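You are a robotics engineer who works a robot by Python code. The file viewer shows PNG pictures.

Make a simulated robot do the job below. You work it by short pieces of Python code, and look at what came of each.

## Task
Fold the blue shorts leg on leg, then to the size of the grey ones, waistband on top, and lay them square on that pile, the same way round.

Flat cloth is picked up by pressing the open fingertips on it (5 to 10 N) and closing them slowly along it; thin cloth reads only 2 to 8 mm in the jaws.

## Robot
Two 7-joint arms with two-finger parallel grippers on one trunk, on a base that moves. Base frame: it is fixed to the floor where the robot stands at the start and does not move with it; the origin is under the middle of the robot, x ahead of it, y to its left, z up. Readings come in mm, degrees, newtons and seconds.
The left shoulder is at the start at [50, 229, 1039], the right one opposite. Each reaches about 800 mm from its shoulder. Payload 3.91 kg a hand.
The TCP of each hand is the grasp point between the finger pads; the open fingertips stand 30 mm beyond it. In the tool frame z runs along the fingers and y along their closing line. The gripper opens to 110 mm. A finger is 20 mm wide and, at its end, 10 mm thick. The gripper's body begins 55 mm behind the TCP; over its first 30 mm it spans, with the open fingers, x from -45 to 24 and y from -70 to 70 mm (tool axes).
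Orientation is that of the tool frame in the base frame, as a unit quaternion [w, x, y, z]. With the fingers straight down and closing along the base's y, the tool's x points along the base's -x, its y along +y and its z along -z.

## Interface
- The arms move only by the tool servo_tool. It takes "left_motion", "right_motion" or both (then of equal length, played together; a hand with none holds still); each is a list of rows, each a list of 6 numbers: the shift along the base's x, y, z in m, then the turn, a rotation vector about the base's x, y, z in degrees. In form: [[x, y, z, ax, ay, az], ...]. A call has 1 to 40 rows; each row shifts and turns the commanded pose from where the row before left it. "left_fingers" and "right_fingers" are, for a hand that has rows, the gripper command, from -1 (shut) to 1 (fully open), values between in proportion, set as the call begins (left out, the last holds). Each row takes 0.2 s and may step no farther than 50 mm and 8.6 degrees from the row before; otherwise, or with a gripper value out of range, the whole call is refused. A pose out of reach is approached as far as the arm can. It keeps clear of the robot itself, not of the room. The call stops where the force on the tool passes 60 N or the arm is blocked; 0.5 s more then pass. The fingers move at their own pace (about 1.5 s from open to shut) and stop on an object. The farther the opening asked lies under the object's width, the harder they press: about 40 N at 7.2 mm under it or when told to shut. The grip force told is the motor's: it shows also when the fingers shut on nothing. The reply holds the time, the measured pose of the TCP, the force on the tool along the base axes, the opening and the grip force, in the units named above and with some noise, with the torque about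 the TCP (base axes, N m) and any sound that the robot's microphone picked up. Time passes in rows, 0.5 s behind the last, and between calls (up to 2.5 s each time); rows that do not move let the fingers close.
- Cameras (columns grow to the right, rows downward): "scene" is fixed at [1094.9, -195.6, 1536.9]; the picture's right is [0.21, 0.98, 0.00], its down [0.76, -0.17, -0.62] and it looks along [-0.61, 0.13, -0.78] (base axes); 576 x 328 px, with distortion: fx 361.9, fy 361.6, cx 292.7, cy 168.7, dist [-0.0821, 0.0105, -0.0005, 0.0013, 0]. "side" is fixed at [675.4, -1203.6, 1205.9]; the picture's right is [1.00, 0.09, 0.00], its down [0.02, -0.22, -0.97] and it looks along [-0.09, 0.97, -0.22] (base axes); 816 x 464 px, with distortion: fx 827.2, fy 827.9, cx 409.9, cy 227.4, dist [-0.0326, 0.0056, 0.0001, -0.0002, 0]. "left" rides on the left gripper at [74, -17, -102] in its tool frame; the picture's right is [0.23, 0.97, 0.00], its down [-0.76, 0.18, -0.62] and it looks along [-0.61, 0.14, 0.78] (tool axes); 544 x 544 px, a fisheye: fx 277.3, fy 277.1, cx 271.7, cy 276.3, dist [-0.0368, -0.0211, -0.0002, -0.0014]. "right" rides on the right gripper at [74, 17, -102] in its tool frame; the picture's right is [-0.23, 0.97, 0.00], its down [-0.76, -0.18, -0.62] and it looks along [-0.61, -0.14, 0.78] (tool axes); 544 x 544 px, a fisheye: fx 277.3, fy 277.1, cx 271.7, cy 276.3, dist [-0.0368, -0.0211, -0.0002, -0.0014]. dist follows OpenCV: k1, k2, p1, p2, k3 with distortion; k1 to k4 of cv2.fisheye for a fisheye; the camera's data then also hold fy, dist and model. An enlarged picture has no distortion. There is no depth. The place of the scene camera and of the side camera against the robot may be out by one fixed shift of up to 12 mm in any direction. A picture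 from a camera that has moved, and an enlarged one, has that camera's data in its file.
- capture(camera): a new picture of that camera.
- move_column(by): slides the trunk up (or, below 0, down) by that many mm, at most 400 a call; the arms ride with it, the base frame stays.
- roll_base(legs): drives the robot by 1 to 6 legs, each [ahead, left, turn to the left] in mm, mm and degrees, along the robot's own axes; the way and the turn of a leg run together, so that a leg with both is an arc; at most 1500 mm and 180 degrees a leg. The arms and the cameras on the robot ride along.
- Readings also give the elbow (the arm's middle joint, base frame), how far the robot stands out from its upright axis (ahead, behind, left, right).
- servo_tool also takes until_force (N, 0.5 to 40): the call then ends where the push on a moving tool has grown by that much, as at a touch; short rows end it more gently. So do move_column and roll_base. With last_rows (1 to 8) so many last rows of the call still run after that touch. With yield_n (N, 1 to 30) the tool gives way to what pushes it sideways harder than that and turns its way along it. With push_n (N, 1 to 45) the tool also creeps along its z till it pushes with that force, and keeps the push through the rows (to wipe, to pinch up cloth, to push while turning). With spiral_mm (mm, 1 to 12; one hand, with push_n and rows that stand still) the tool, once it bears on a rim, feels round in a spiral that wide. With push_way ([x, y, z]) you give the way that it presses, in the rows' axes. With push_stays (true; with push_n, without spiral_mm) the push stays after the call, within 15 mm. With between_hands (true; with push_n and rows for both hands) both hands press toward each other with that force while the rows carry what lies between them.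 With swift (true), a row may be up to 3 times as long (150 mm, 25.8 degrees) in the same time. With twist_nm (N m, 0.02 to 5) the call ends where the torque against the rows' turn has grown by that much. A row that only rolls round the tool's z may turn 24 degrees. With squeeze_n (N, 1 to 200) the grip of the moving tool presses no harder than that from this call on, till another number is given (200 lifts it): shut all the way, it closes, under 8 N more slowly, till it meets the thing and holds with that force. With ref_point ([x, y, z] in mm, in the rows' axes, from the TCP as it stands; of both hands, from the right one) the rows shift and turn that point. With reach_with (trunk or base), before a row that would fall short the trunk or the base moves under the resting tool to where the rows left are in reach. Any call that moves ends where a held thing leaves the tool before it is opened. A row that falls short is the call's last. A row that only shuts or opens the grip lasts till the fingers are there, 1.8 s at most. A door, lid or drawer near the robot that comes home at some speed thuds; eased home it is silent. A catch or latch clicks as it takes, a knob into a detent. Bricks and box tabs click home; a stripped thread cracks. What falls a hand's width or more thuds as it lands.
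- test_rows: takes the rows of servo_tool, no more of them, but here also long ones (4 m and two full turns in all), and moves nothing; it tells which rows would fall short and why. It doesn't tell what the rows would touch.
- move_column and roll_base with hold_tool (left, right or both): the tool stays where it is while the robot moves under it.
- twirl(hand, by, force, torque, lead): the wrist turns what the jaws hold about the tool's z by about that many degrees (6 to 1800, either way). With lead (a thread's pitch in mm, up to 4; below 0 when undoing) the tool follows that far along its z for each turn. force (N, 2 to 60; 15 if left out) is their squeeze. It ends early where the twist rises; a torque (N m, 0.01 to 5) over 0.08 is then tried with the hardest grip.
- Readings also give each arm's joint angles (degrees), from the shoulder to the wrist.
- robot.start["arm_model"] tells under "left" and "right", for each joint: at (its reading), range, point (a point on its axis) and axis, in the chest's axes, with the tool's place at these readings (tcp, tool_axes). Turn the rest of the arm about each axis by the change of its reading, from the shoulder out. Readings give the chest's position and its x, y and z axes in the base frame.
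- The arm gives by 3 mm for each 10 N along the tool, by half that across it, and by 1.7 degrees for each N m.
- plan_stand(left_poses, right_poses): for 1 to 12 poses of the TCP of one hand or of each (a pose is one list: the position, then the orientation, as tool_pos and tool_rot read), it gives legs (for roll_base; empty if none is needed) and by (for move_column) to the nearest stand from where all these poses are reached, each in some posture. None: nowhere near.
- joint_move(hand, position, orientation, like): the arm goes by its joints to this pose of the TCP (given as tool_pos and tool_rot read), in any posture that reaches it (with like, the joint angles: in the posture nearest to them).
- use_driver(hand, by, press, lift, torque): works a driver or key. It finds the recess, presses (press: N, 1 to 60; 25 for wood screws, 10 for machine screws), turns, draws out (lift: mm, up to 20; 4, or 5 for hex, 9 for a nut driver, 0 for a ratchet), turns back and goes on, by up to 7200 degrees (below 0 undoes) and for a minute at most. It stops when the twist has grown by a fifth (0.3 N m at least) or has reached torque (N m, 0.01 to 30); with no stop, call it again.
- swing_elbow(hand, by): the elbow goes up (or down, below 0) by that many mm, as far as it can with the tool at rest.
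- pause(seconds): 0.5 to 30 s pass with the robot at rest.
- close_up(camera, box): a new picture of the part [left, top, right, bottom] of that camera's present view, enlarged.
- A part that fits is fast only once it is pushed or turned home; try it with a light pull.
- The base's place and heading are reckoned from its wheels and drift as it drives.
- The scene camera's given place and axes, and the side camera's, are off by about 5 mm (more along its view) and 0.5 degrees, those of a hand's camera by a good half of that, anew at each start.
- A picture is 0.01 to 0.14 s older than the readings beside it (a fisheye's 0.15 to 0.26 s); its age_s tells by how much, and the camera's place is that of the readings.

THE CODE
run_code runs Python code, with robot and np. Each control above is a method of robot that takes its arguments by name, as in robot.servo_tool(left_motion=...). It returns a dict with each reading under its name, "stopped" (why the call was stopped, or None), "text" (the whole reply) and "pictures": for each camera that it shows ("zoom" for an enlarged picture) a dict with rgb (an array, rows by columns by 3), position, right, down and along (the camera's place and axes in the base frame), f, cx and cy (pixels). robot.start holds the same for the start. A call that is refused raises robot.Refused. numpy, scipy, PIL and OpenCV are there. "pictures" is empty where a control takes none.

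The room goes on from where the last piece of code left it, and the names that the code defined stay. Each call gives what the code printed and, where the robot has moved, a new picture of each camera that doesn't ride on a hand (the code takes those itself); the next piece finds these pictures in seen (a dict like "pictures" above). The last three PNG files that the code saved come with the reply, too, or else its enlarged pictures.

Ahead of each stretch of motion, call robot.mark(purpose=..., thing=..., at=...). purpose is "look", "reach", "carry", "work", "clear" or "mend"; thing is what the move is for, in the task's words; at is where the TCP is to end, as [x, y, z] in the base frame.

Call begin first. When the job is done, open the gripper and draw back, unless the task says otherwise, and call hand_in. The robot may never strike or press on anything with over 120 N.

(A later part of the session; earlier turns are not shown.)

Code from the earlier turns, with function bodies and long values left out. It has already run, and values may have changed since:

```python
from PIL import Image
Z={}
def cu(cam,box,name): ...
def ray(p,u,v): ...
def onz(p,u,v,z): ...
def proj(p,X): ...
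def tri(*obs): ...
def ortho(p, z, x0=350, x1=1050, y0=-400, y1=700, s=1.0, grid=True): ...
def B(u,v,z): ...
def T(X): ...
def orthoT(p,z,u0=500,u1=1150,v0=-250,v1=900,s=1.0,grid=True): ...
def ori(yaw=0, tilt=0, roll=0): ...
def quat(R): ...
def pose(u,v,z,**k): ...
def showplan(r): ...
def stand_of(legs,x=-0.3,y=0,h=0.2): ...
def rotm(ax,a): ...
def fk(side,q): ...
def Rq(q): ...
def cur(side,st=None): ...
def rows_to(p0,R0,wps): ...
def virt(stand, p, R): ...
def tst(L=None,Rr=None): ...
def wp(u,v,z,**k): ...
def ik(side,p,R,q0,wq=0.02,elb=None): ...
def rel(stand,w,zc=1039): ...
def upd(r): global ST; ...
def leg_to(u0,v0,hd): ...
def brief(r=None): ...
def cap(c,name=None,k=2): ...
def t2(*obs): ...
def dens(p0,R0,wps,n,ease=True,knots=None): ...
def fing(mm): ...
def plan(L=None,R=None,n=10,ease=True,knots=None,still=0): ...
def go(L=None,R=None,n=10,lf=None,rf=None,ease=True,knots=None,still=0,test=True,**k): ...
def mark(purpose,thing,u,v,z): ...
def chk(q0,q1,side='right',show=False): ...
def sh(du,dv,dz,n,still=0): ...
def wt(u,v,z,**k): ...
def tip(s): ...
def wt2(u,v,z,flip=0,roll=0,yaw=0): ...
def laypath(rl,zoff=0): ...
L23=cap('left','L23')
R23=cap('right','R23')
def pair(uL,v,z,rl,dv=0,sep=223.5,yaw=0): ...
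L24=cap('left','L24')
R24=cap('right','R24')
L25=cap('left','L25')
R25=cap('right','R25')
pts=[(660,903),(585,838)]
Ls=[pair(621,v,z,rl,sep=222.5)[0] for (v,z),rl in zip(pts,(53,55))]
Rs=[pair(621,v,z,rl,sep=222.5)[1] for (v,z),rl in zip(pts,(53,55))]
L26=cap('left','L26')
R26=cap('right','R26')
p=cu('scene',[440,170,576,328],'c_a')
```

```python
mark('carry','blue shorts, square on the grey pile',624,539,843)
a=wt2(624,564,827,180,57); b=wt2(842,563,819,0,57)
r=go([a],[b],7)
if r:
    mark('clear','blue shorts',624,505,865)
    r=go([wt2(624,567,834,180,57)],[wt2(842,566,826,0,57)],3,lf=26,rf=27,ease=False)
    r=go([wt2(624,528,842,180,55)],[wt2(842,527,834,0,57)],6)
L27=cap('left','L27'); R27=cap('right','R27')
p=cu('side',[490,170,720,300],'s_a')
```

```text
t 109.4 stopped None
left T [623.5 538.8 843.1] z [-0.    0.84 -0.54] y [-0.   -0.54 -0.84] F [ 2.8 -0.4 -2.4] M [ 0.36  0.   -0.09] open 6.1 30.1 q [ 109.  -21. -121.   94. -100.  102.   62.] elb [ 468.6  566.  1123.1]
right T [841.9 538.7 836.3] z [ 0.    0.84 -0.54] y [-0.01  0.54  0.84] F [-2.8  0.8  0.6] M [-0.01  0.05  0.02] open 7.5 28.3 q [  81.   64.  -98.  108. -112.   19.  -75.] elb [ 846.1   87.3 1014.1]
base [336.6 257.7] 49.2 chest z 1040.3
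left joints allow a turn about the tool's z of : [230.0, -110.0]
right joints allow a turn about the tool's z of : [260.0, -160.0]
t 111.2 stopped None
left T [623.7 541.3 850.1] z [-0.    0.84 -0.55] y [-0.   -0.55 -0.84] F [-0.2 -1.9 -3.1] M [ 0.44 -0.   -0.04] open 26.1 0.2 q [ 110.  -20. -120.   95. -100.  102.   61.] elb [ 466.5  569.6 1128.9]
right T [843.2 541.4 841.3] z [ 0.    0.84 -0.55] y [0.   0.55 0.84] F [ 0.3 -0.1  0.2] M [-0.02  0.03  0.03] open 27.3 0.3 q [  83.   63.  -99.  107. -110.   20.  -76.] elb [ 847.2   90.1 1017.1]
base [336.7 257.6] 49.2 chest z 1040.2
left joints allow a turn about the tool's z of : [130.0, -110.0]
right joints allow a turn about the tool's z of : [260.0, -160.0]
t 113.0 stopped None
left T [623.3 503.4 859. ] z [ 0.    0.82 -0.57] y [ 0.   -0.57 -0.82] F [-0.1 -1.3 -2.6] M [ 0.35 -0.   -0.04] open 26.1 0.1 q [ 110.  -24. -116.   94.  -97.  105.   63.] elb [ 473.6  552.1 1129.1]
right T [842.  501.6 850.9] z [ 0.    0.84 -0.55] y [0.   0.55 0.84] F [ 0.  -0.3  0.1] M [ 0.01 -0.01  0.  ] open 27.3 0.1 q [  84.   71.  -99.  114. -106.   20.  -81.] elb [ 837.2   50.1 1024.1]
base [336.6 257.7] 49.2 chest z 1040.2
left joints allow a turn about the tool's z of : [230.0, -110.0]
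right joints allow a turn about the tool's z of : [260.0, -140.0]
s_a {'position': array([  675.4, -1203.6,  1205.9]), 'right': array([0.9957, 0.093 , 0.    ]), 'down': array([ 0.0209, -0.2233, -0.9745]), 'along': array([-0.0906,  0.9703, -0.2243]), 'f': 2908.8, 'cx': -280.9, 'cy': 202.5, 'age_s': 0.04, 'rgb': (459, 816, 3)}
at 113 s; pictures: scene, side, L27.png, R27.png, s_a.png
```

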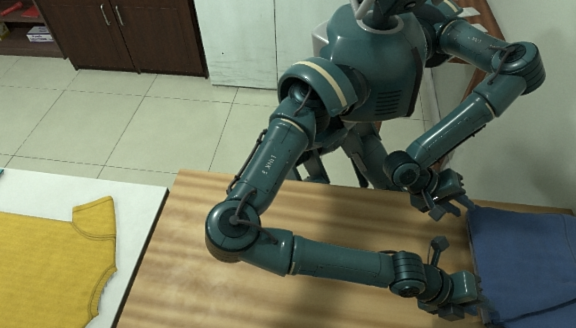

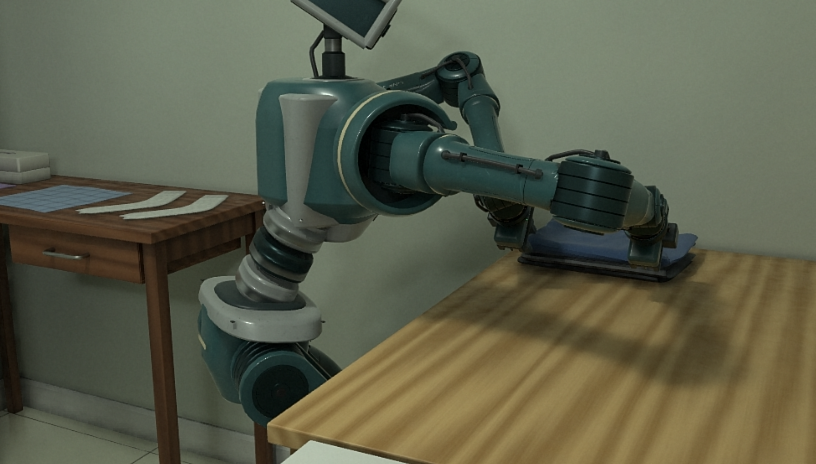

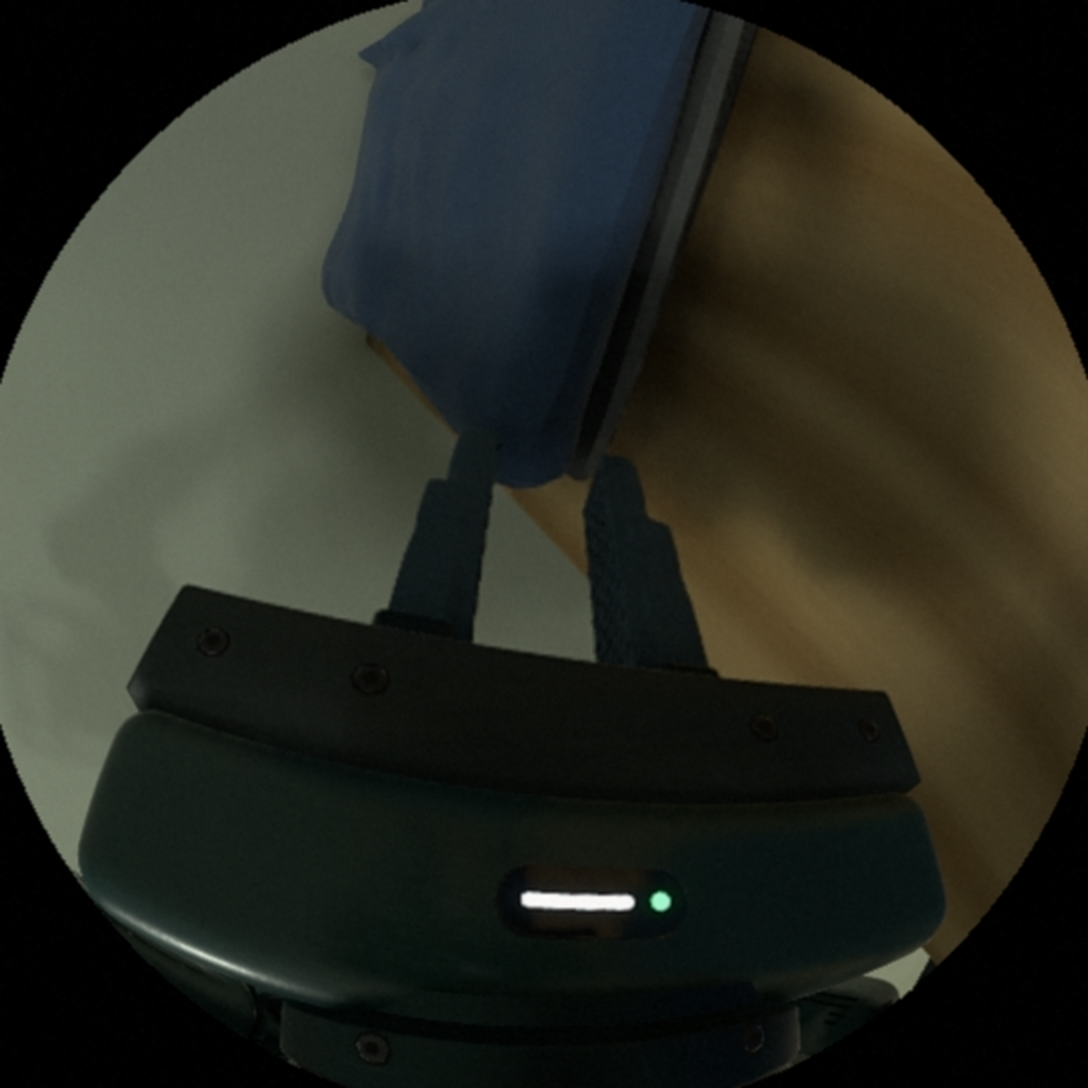

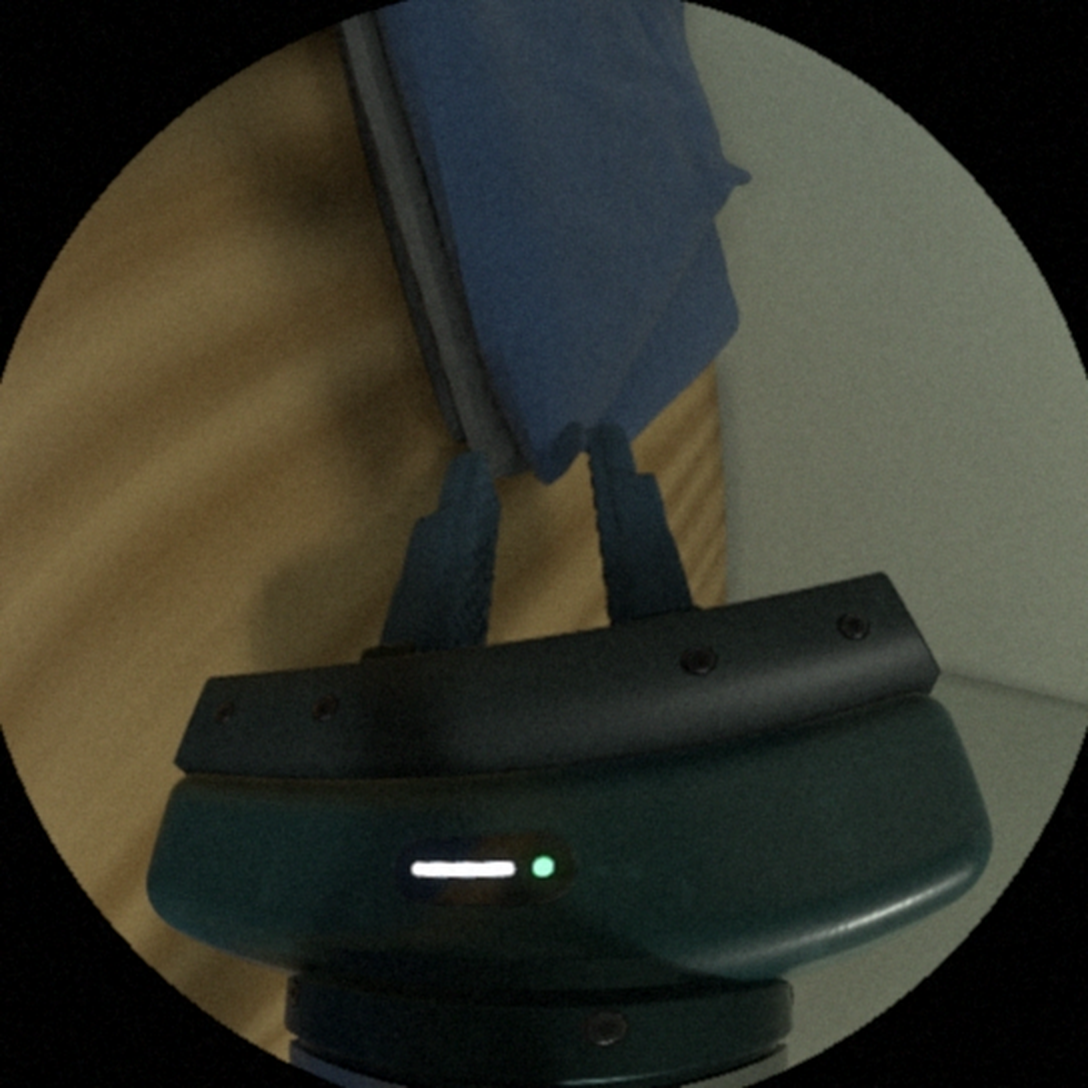

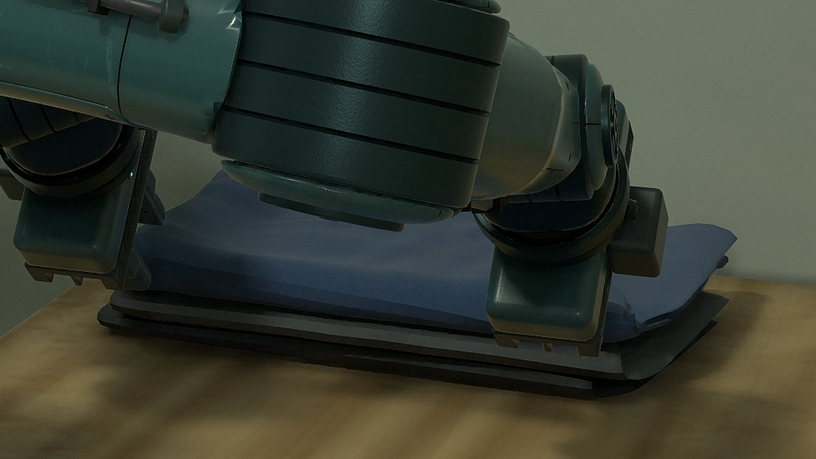

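```python
mark('clear','blue shorts',630,490,1045)
r=go([wt2(626,505,900,180,45),wt2(635,510,1020,180,30)],[wt2(846,500,895,0,47),wt2(880,500,1015,0,30)],14,lf=110,rf=110,knots=[0,0.35,1])
L28=cap('left','L28'); R28=cap('right','R28')
p=cu('side',[500,195,716,305],'s_a')
```

```text
t 116.2 stopped None
left T [ 635.2  495.2 1046.5] z [ 0.    0.5  -0.86] y [-0.01 -0.86 -0.5 ] F [-0.2 -1.  -1.2] M [ 0.17 -0.   -0.03] open 109.9 0.1 q [133.  -9. -98.  86. -70. 100.  38.] elb [ 391.9  572.5 1242.9]
right T [ 879.6  484.9 1041.3] z [-0.    0.5  -0.87] y [0.   0.87 0.5 ] F [ 0.1 -0.5  0.3] M [0.05 0.02 0.  ] open 109.9 0.1 q [112.  58. -90.  93. -75.  78. -93.] elb [ 842.9  108.7 1107. ]
base [336.6 257.7] 49.2 chest z 1038.3
left joints allow a turn about the tool's z of : [210.0, -140.0]
right joints allow a turn about the tool's z of : [270.0, -80.0]
s_a {'position': array([  675.4, -1203.6,  1205.9]), 'right': array([0.9957, 0.093 , 0.    ]), 'down': array([ 0.0209, -0.2233, -0.9745]), 'along': array([-0.0906,  0.9703, -0.2243]), 'f': 3104.3, 'cx': -338.5, 'cy': 144.2, 'age_s': 0.045, 'rgb': (459, 816, 3)}
at 116 s; pictures: scene, side, L28.png, R28.png, s_a.png
```

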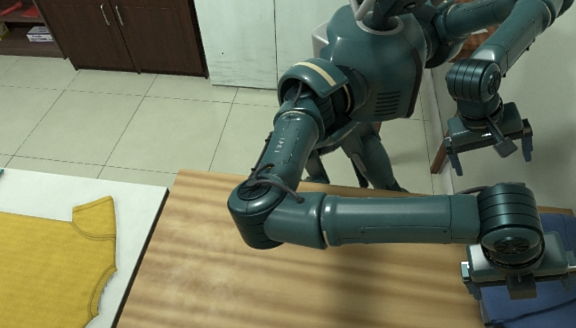

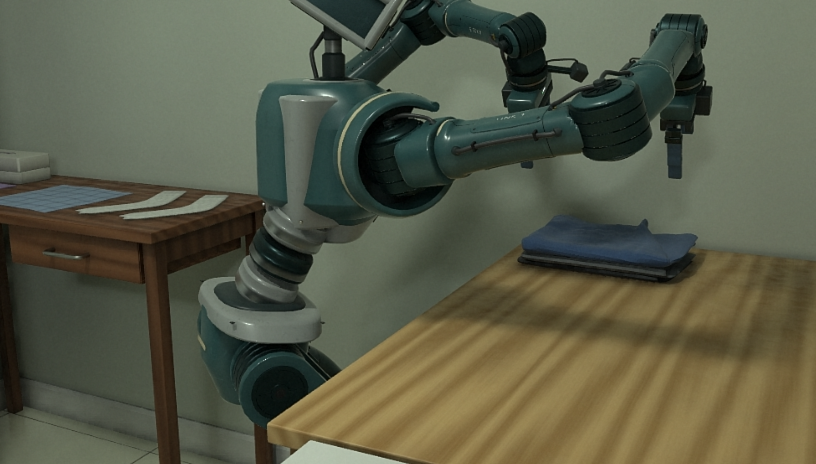

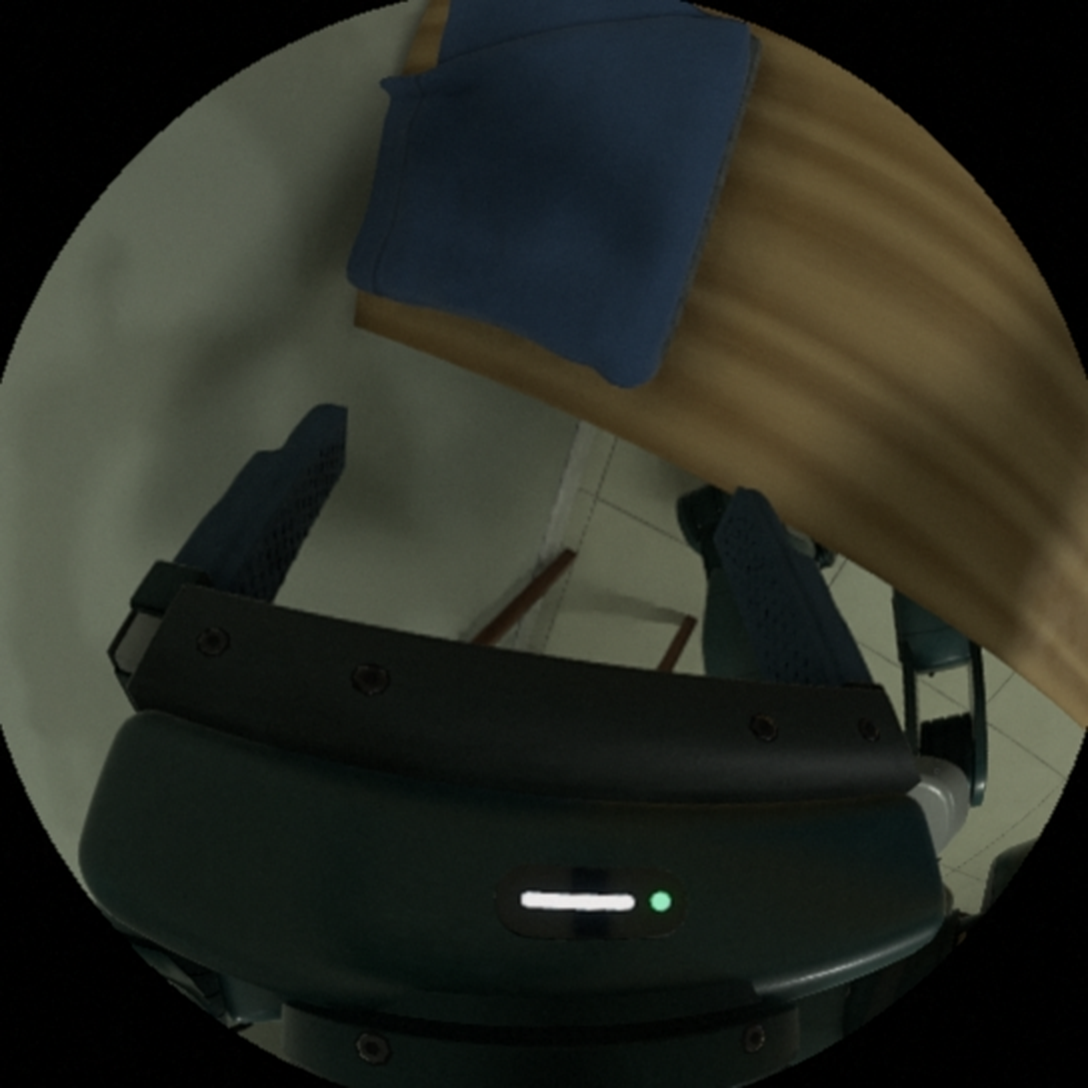

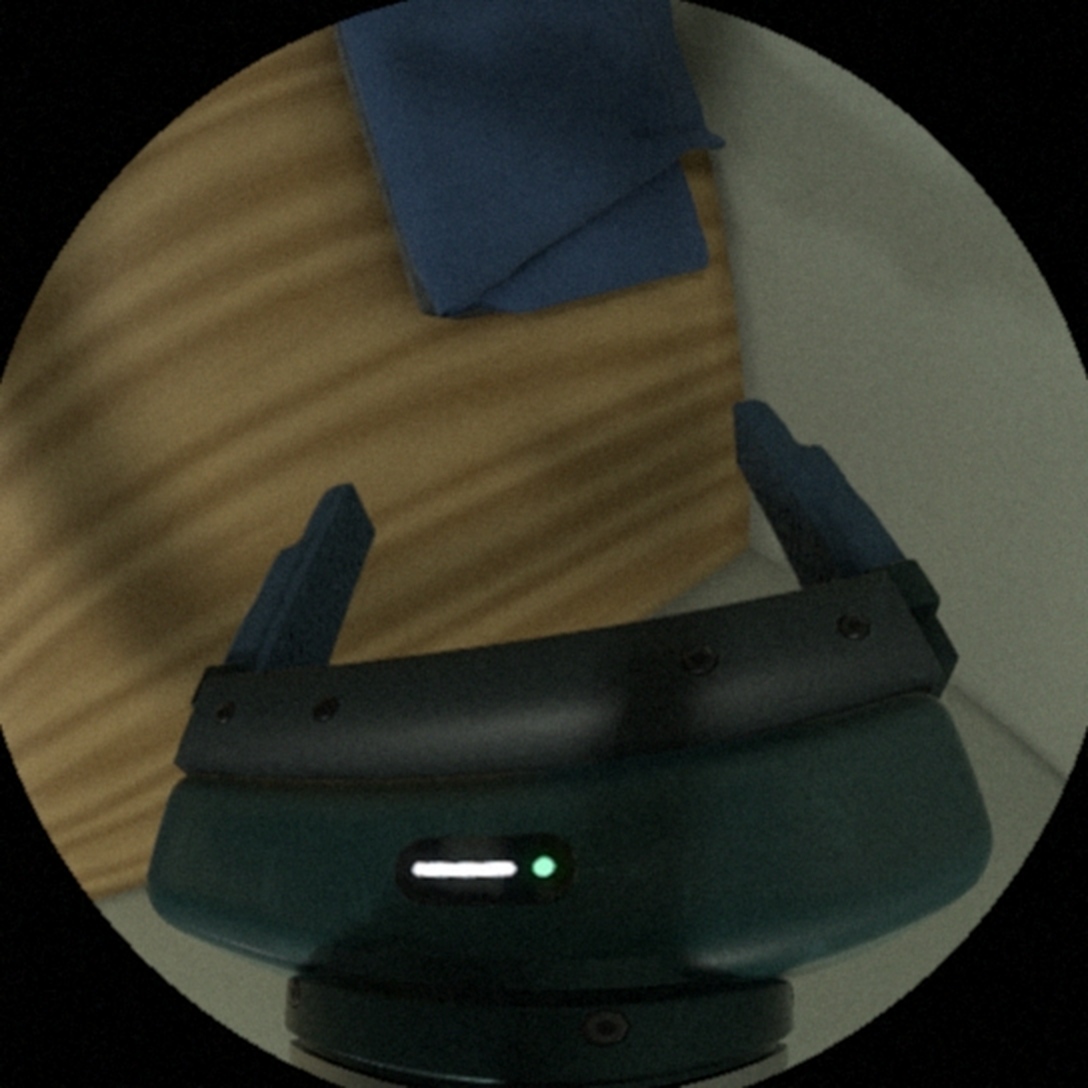

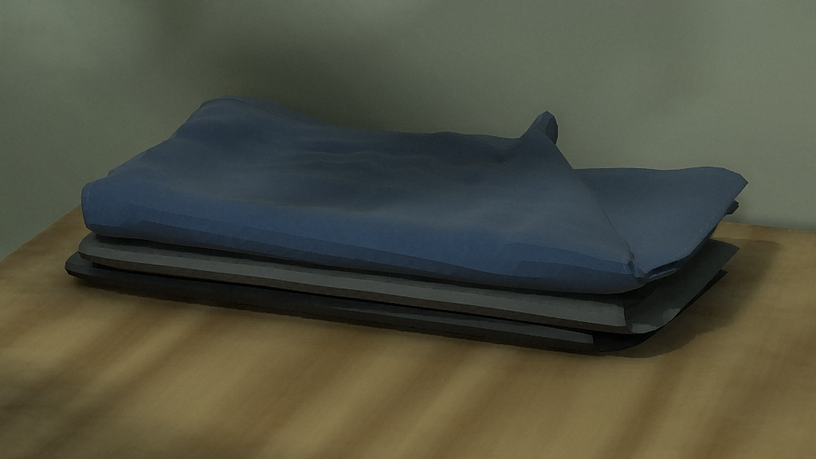

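```python
sa=Z['s_a']; sg=Z['s_grey']
print('blue near fold',t2((L28,320,190),(sa,84,190)))
print('blue near waist',t2((L28,176,139),(sa,210,99)))
print('blue far waist',t2((L28,190,41),(R28,362,72)),t2((R28,362,72),(sa,548,112)))
print('blue far fold',t2((R28,220,157),(sa,637,277)))
print('blue hem outer',t2((R28,354,132),(sa,748,182)))
for nm,a,b in [('grey near fold',(81,223),(78,244)),('grey far fold',(626,314),(626,333)),('grey hem',(741,226),(741,247)),('dark near',(66,246),(65,265))]:
    print(nm,T(onz(sg,*a,805)),T(onz(sa,*b,805)))
g=orthoT(R24,806,540,940,480,860,1.5); g2=orthoT(L23,812,540,940,480,860,1.5)
top=np.hstack([orthoT(L28,832,540,940,480,860,1.5),orthoT(R28,824,540,940,480,860,1.5)])
bot=np.hstack([g2,orthoT(R23,804,540,940,480,860,1.5)])
Image.fromarray(np.clip(np.vstack([top,bot]).astype(float)*1.6,0,255).astype(np.uint8)).save('o1.png')
```

```text
blue near fold (array([603.5, 542.5, 836.2]), [6.1, 6.1])
blue near waist (array([602.6, 793.4, 834.5]), [9.3, 9.3])
blue far waist (array([787.6, 792.7, 841.7]), [5.5, 5.5]) (array([785.8, 776. , 848.3]), [2.6, 2.6])
blue far fold (array([865.2, 540.8, 824.3]), [1.1, 1.1])
blue hem outer (array([889.4, 758.4, 823.9]), [0.0, 0.0])
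grey near fold [590.4 562.7 805. ] [590.3 558.1 805. ]
grey far fold [864.7 511.4 805. ] [864.7 511.3 805. ]
grey hem [894. 698. 805.] [894.5 693.6 805. ]
dark near [597.2 516.9 805. ] [596.8 516.5 805. ]
at 116 s; pictures: o1.png
```

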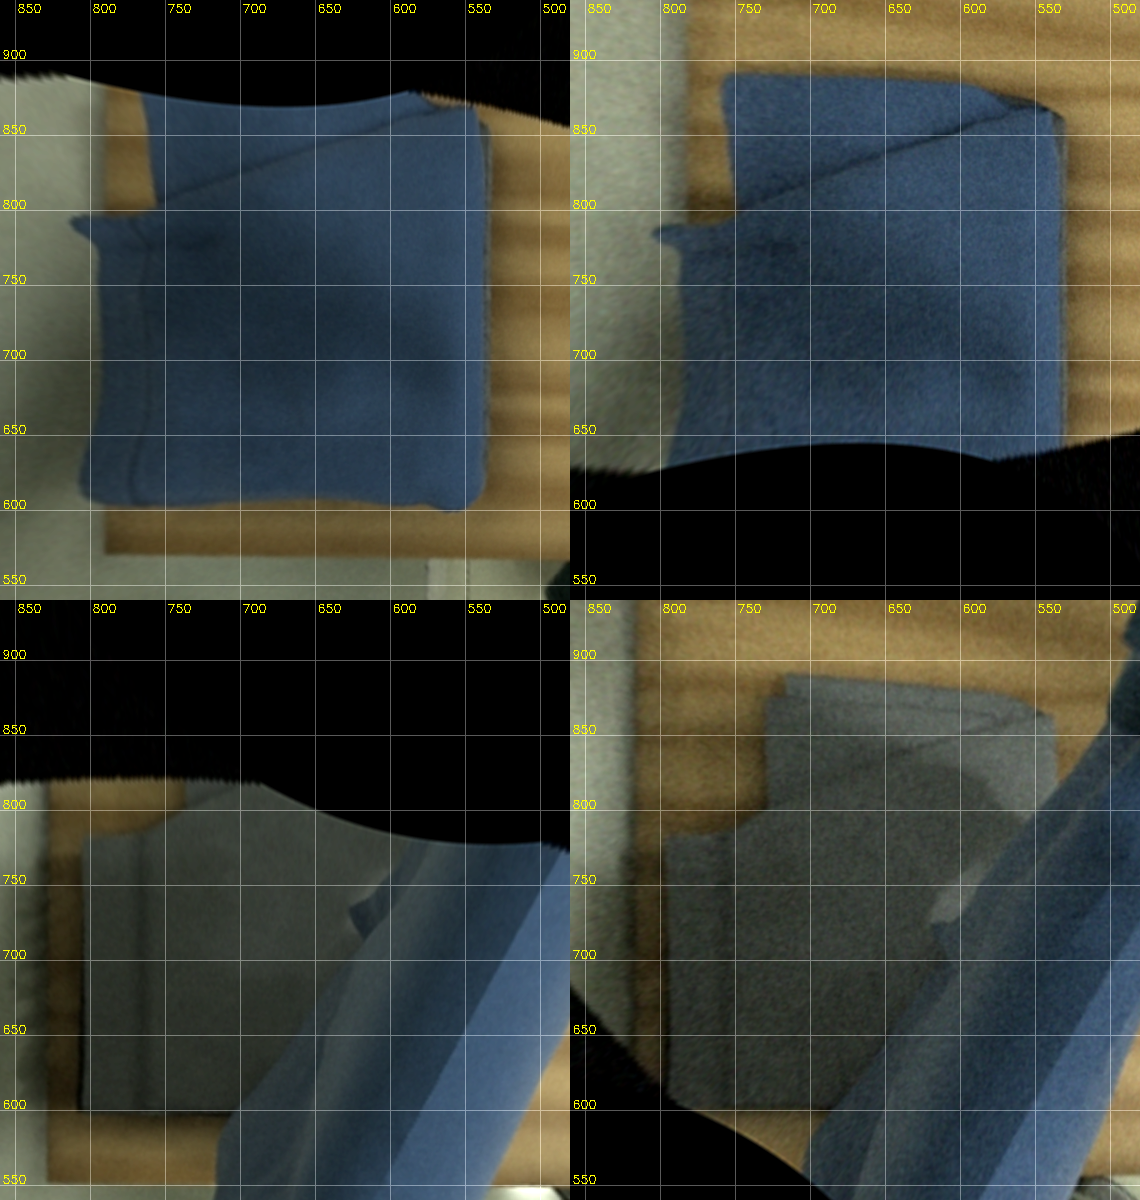

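Request:
hand_in()

```text
Handed in.
```

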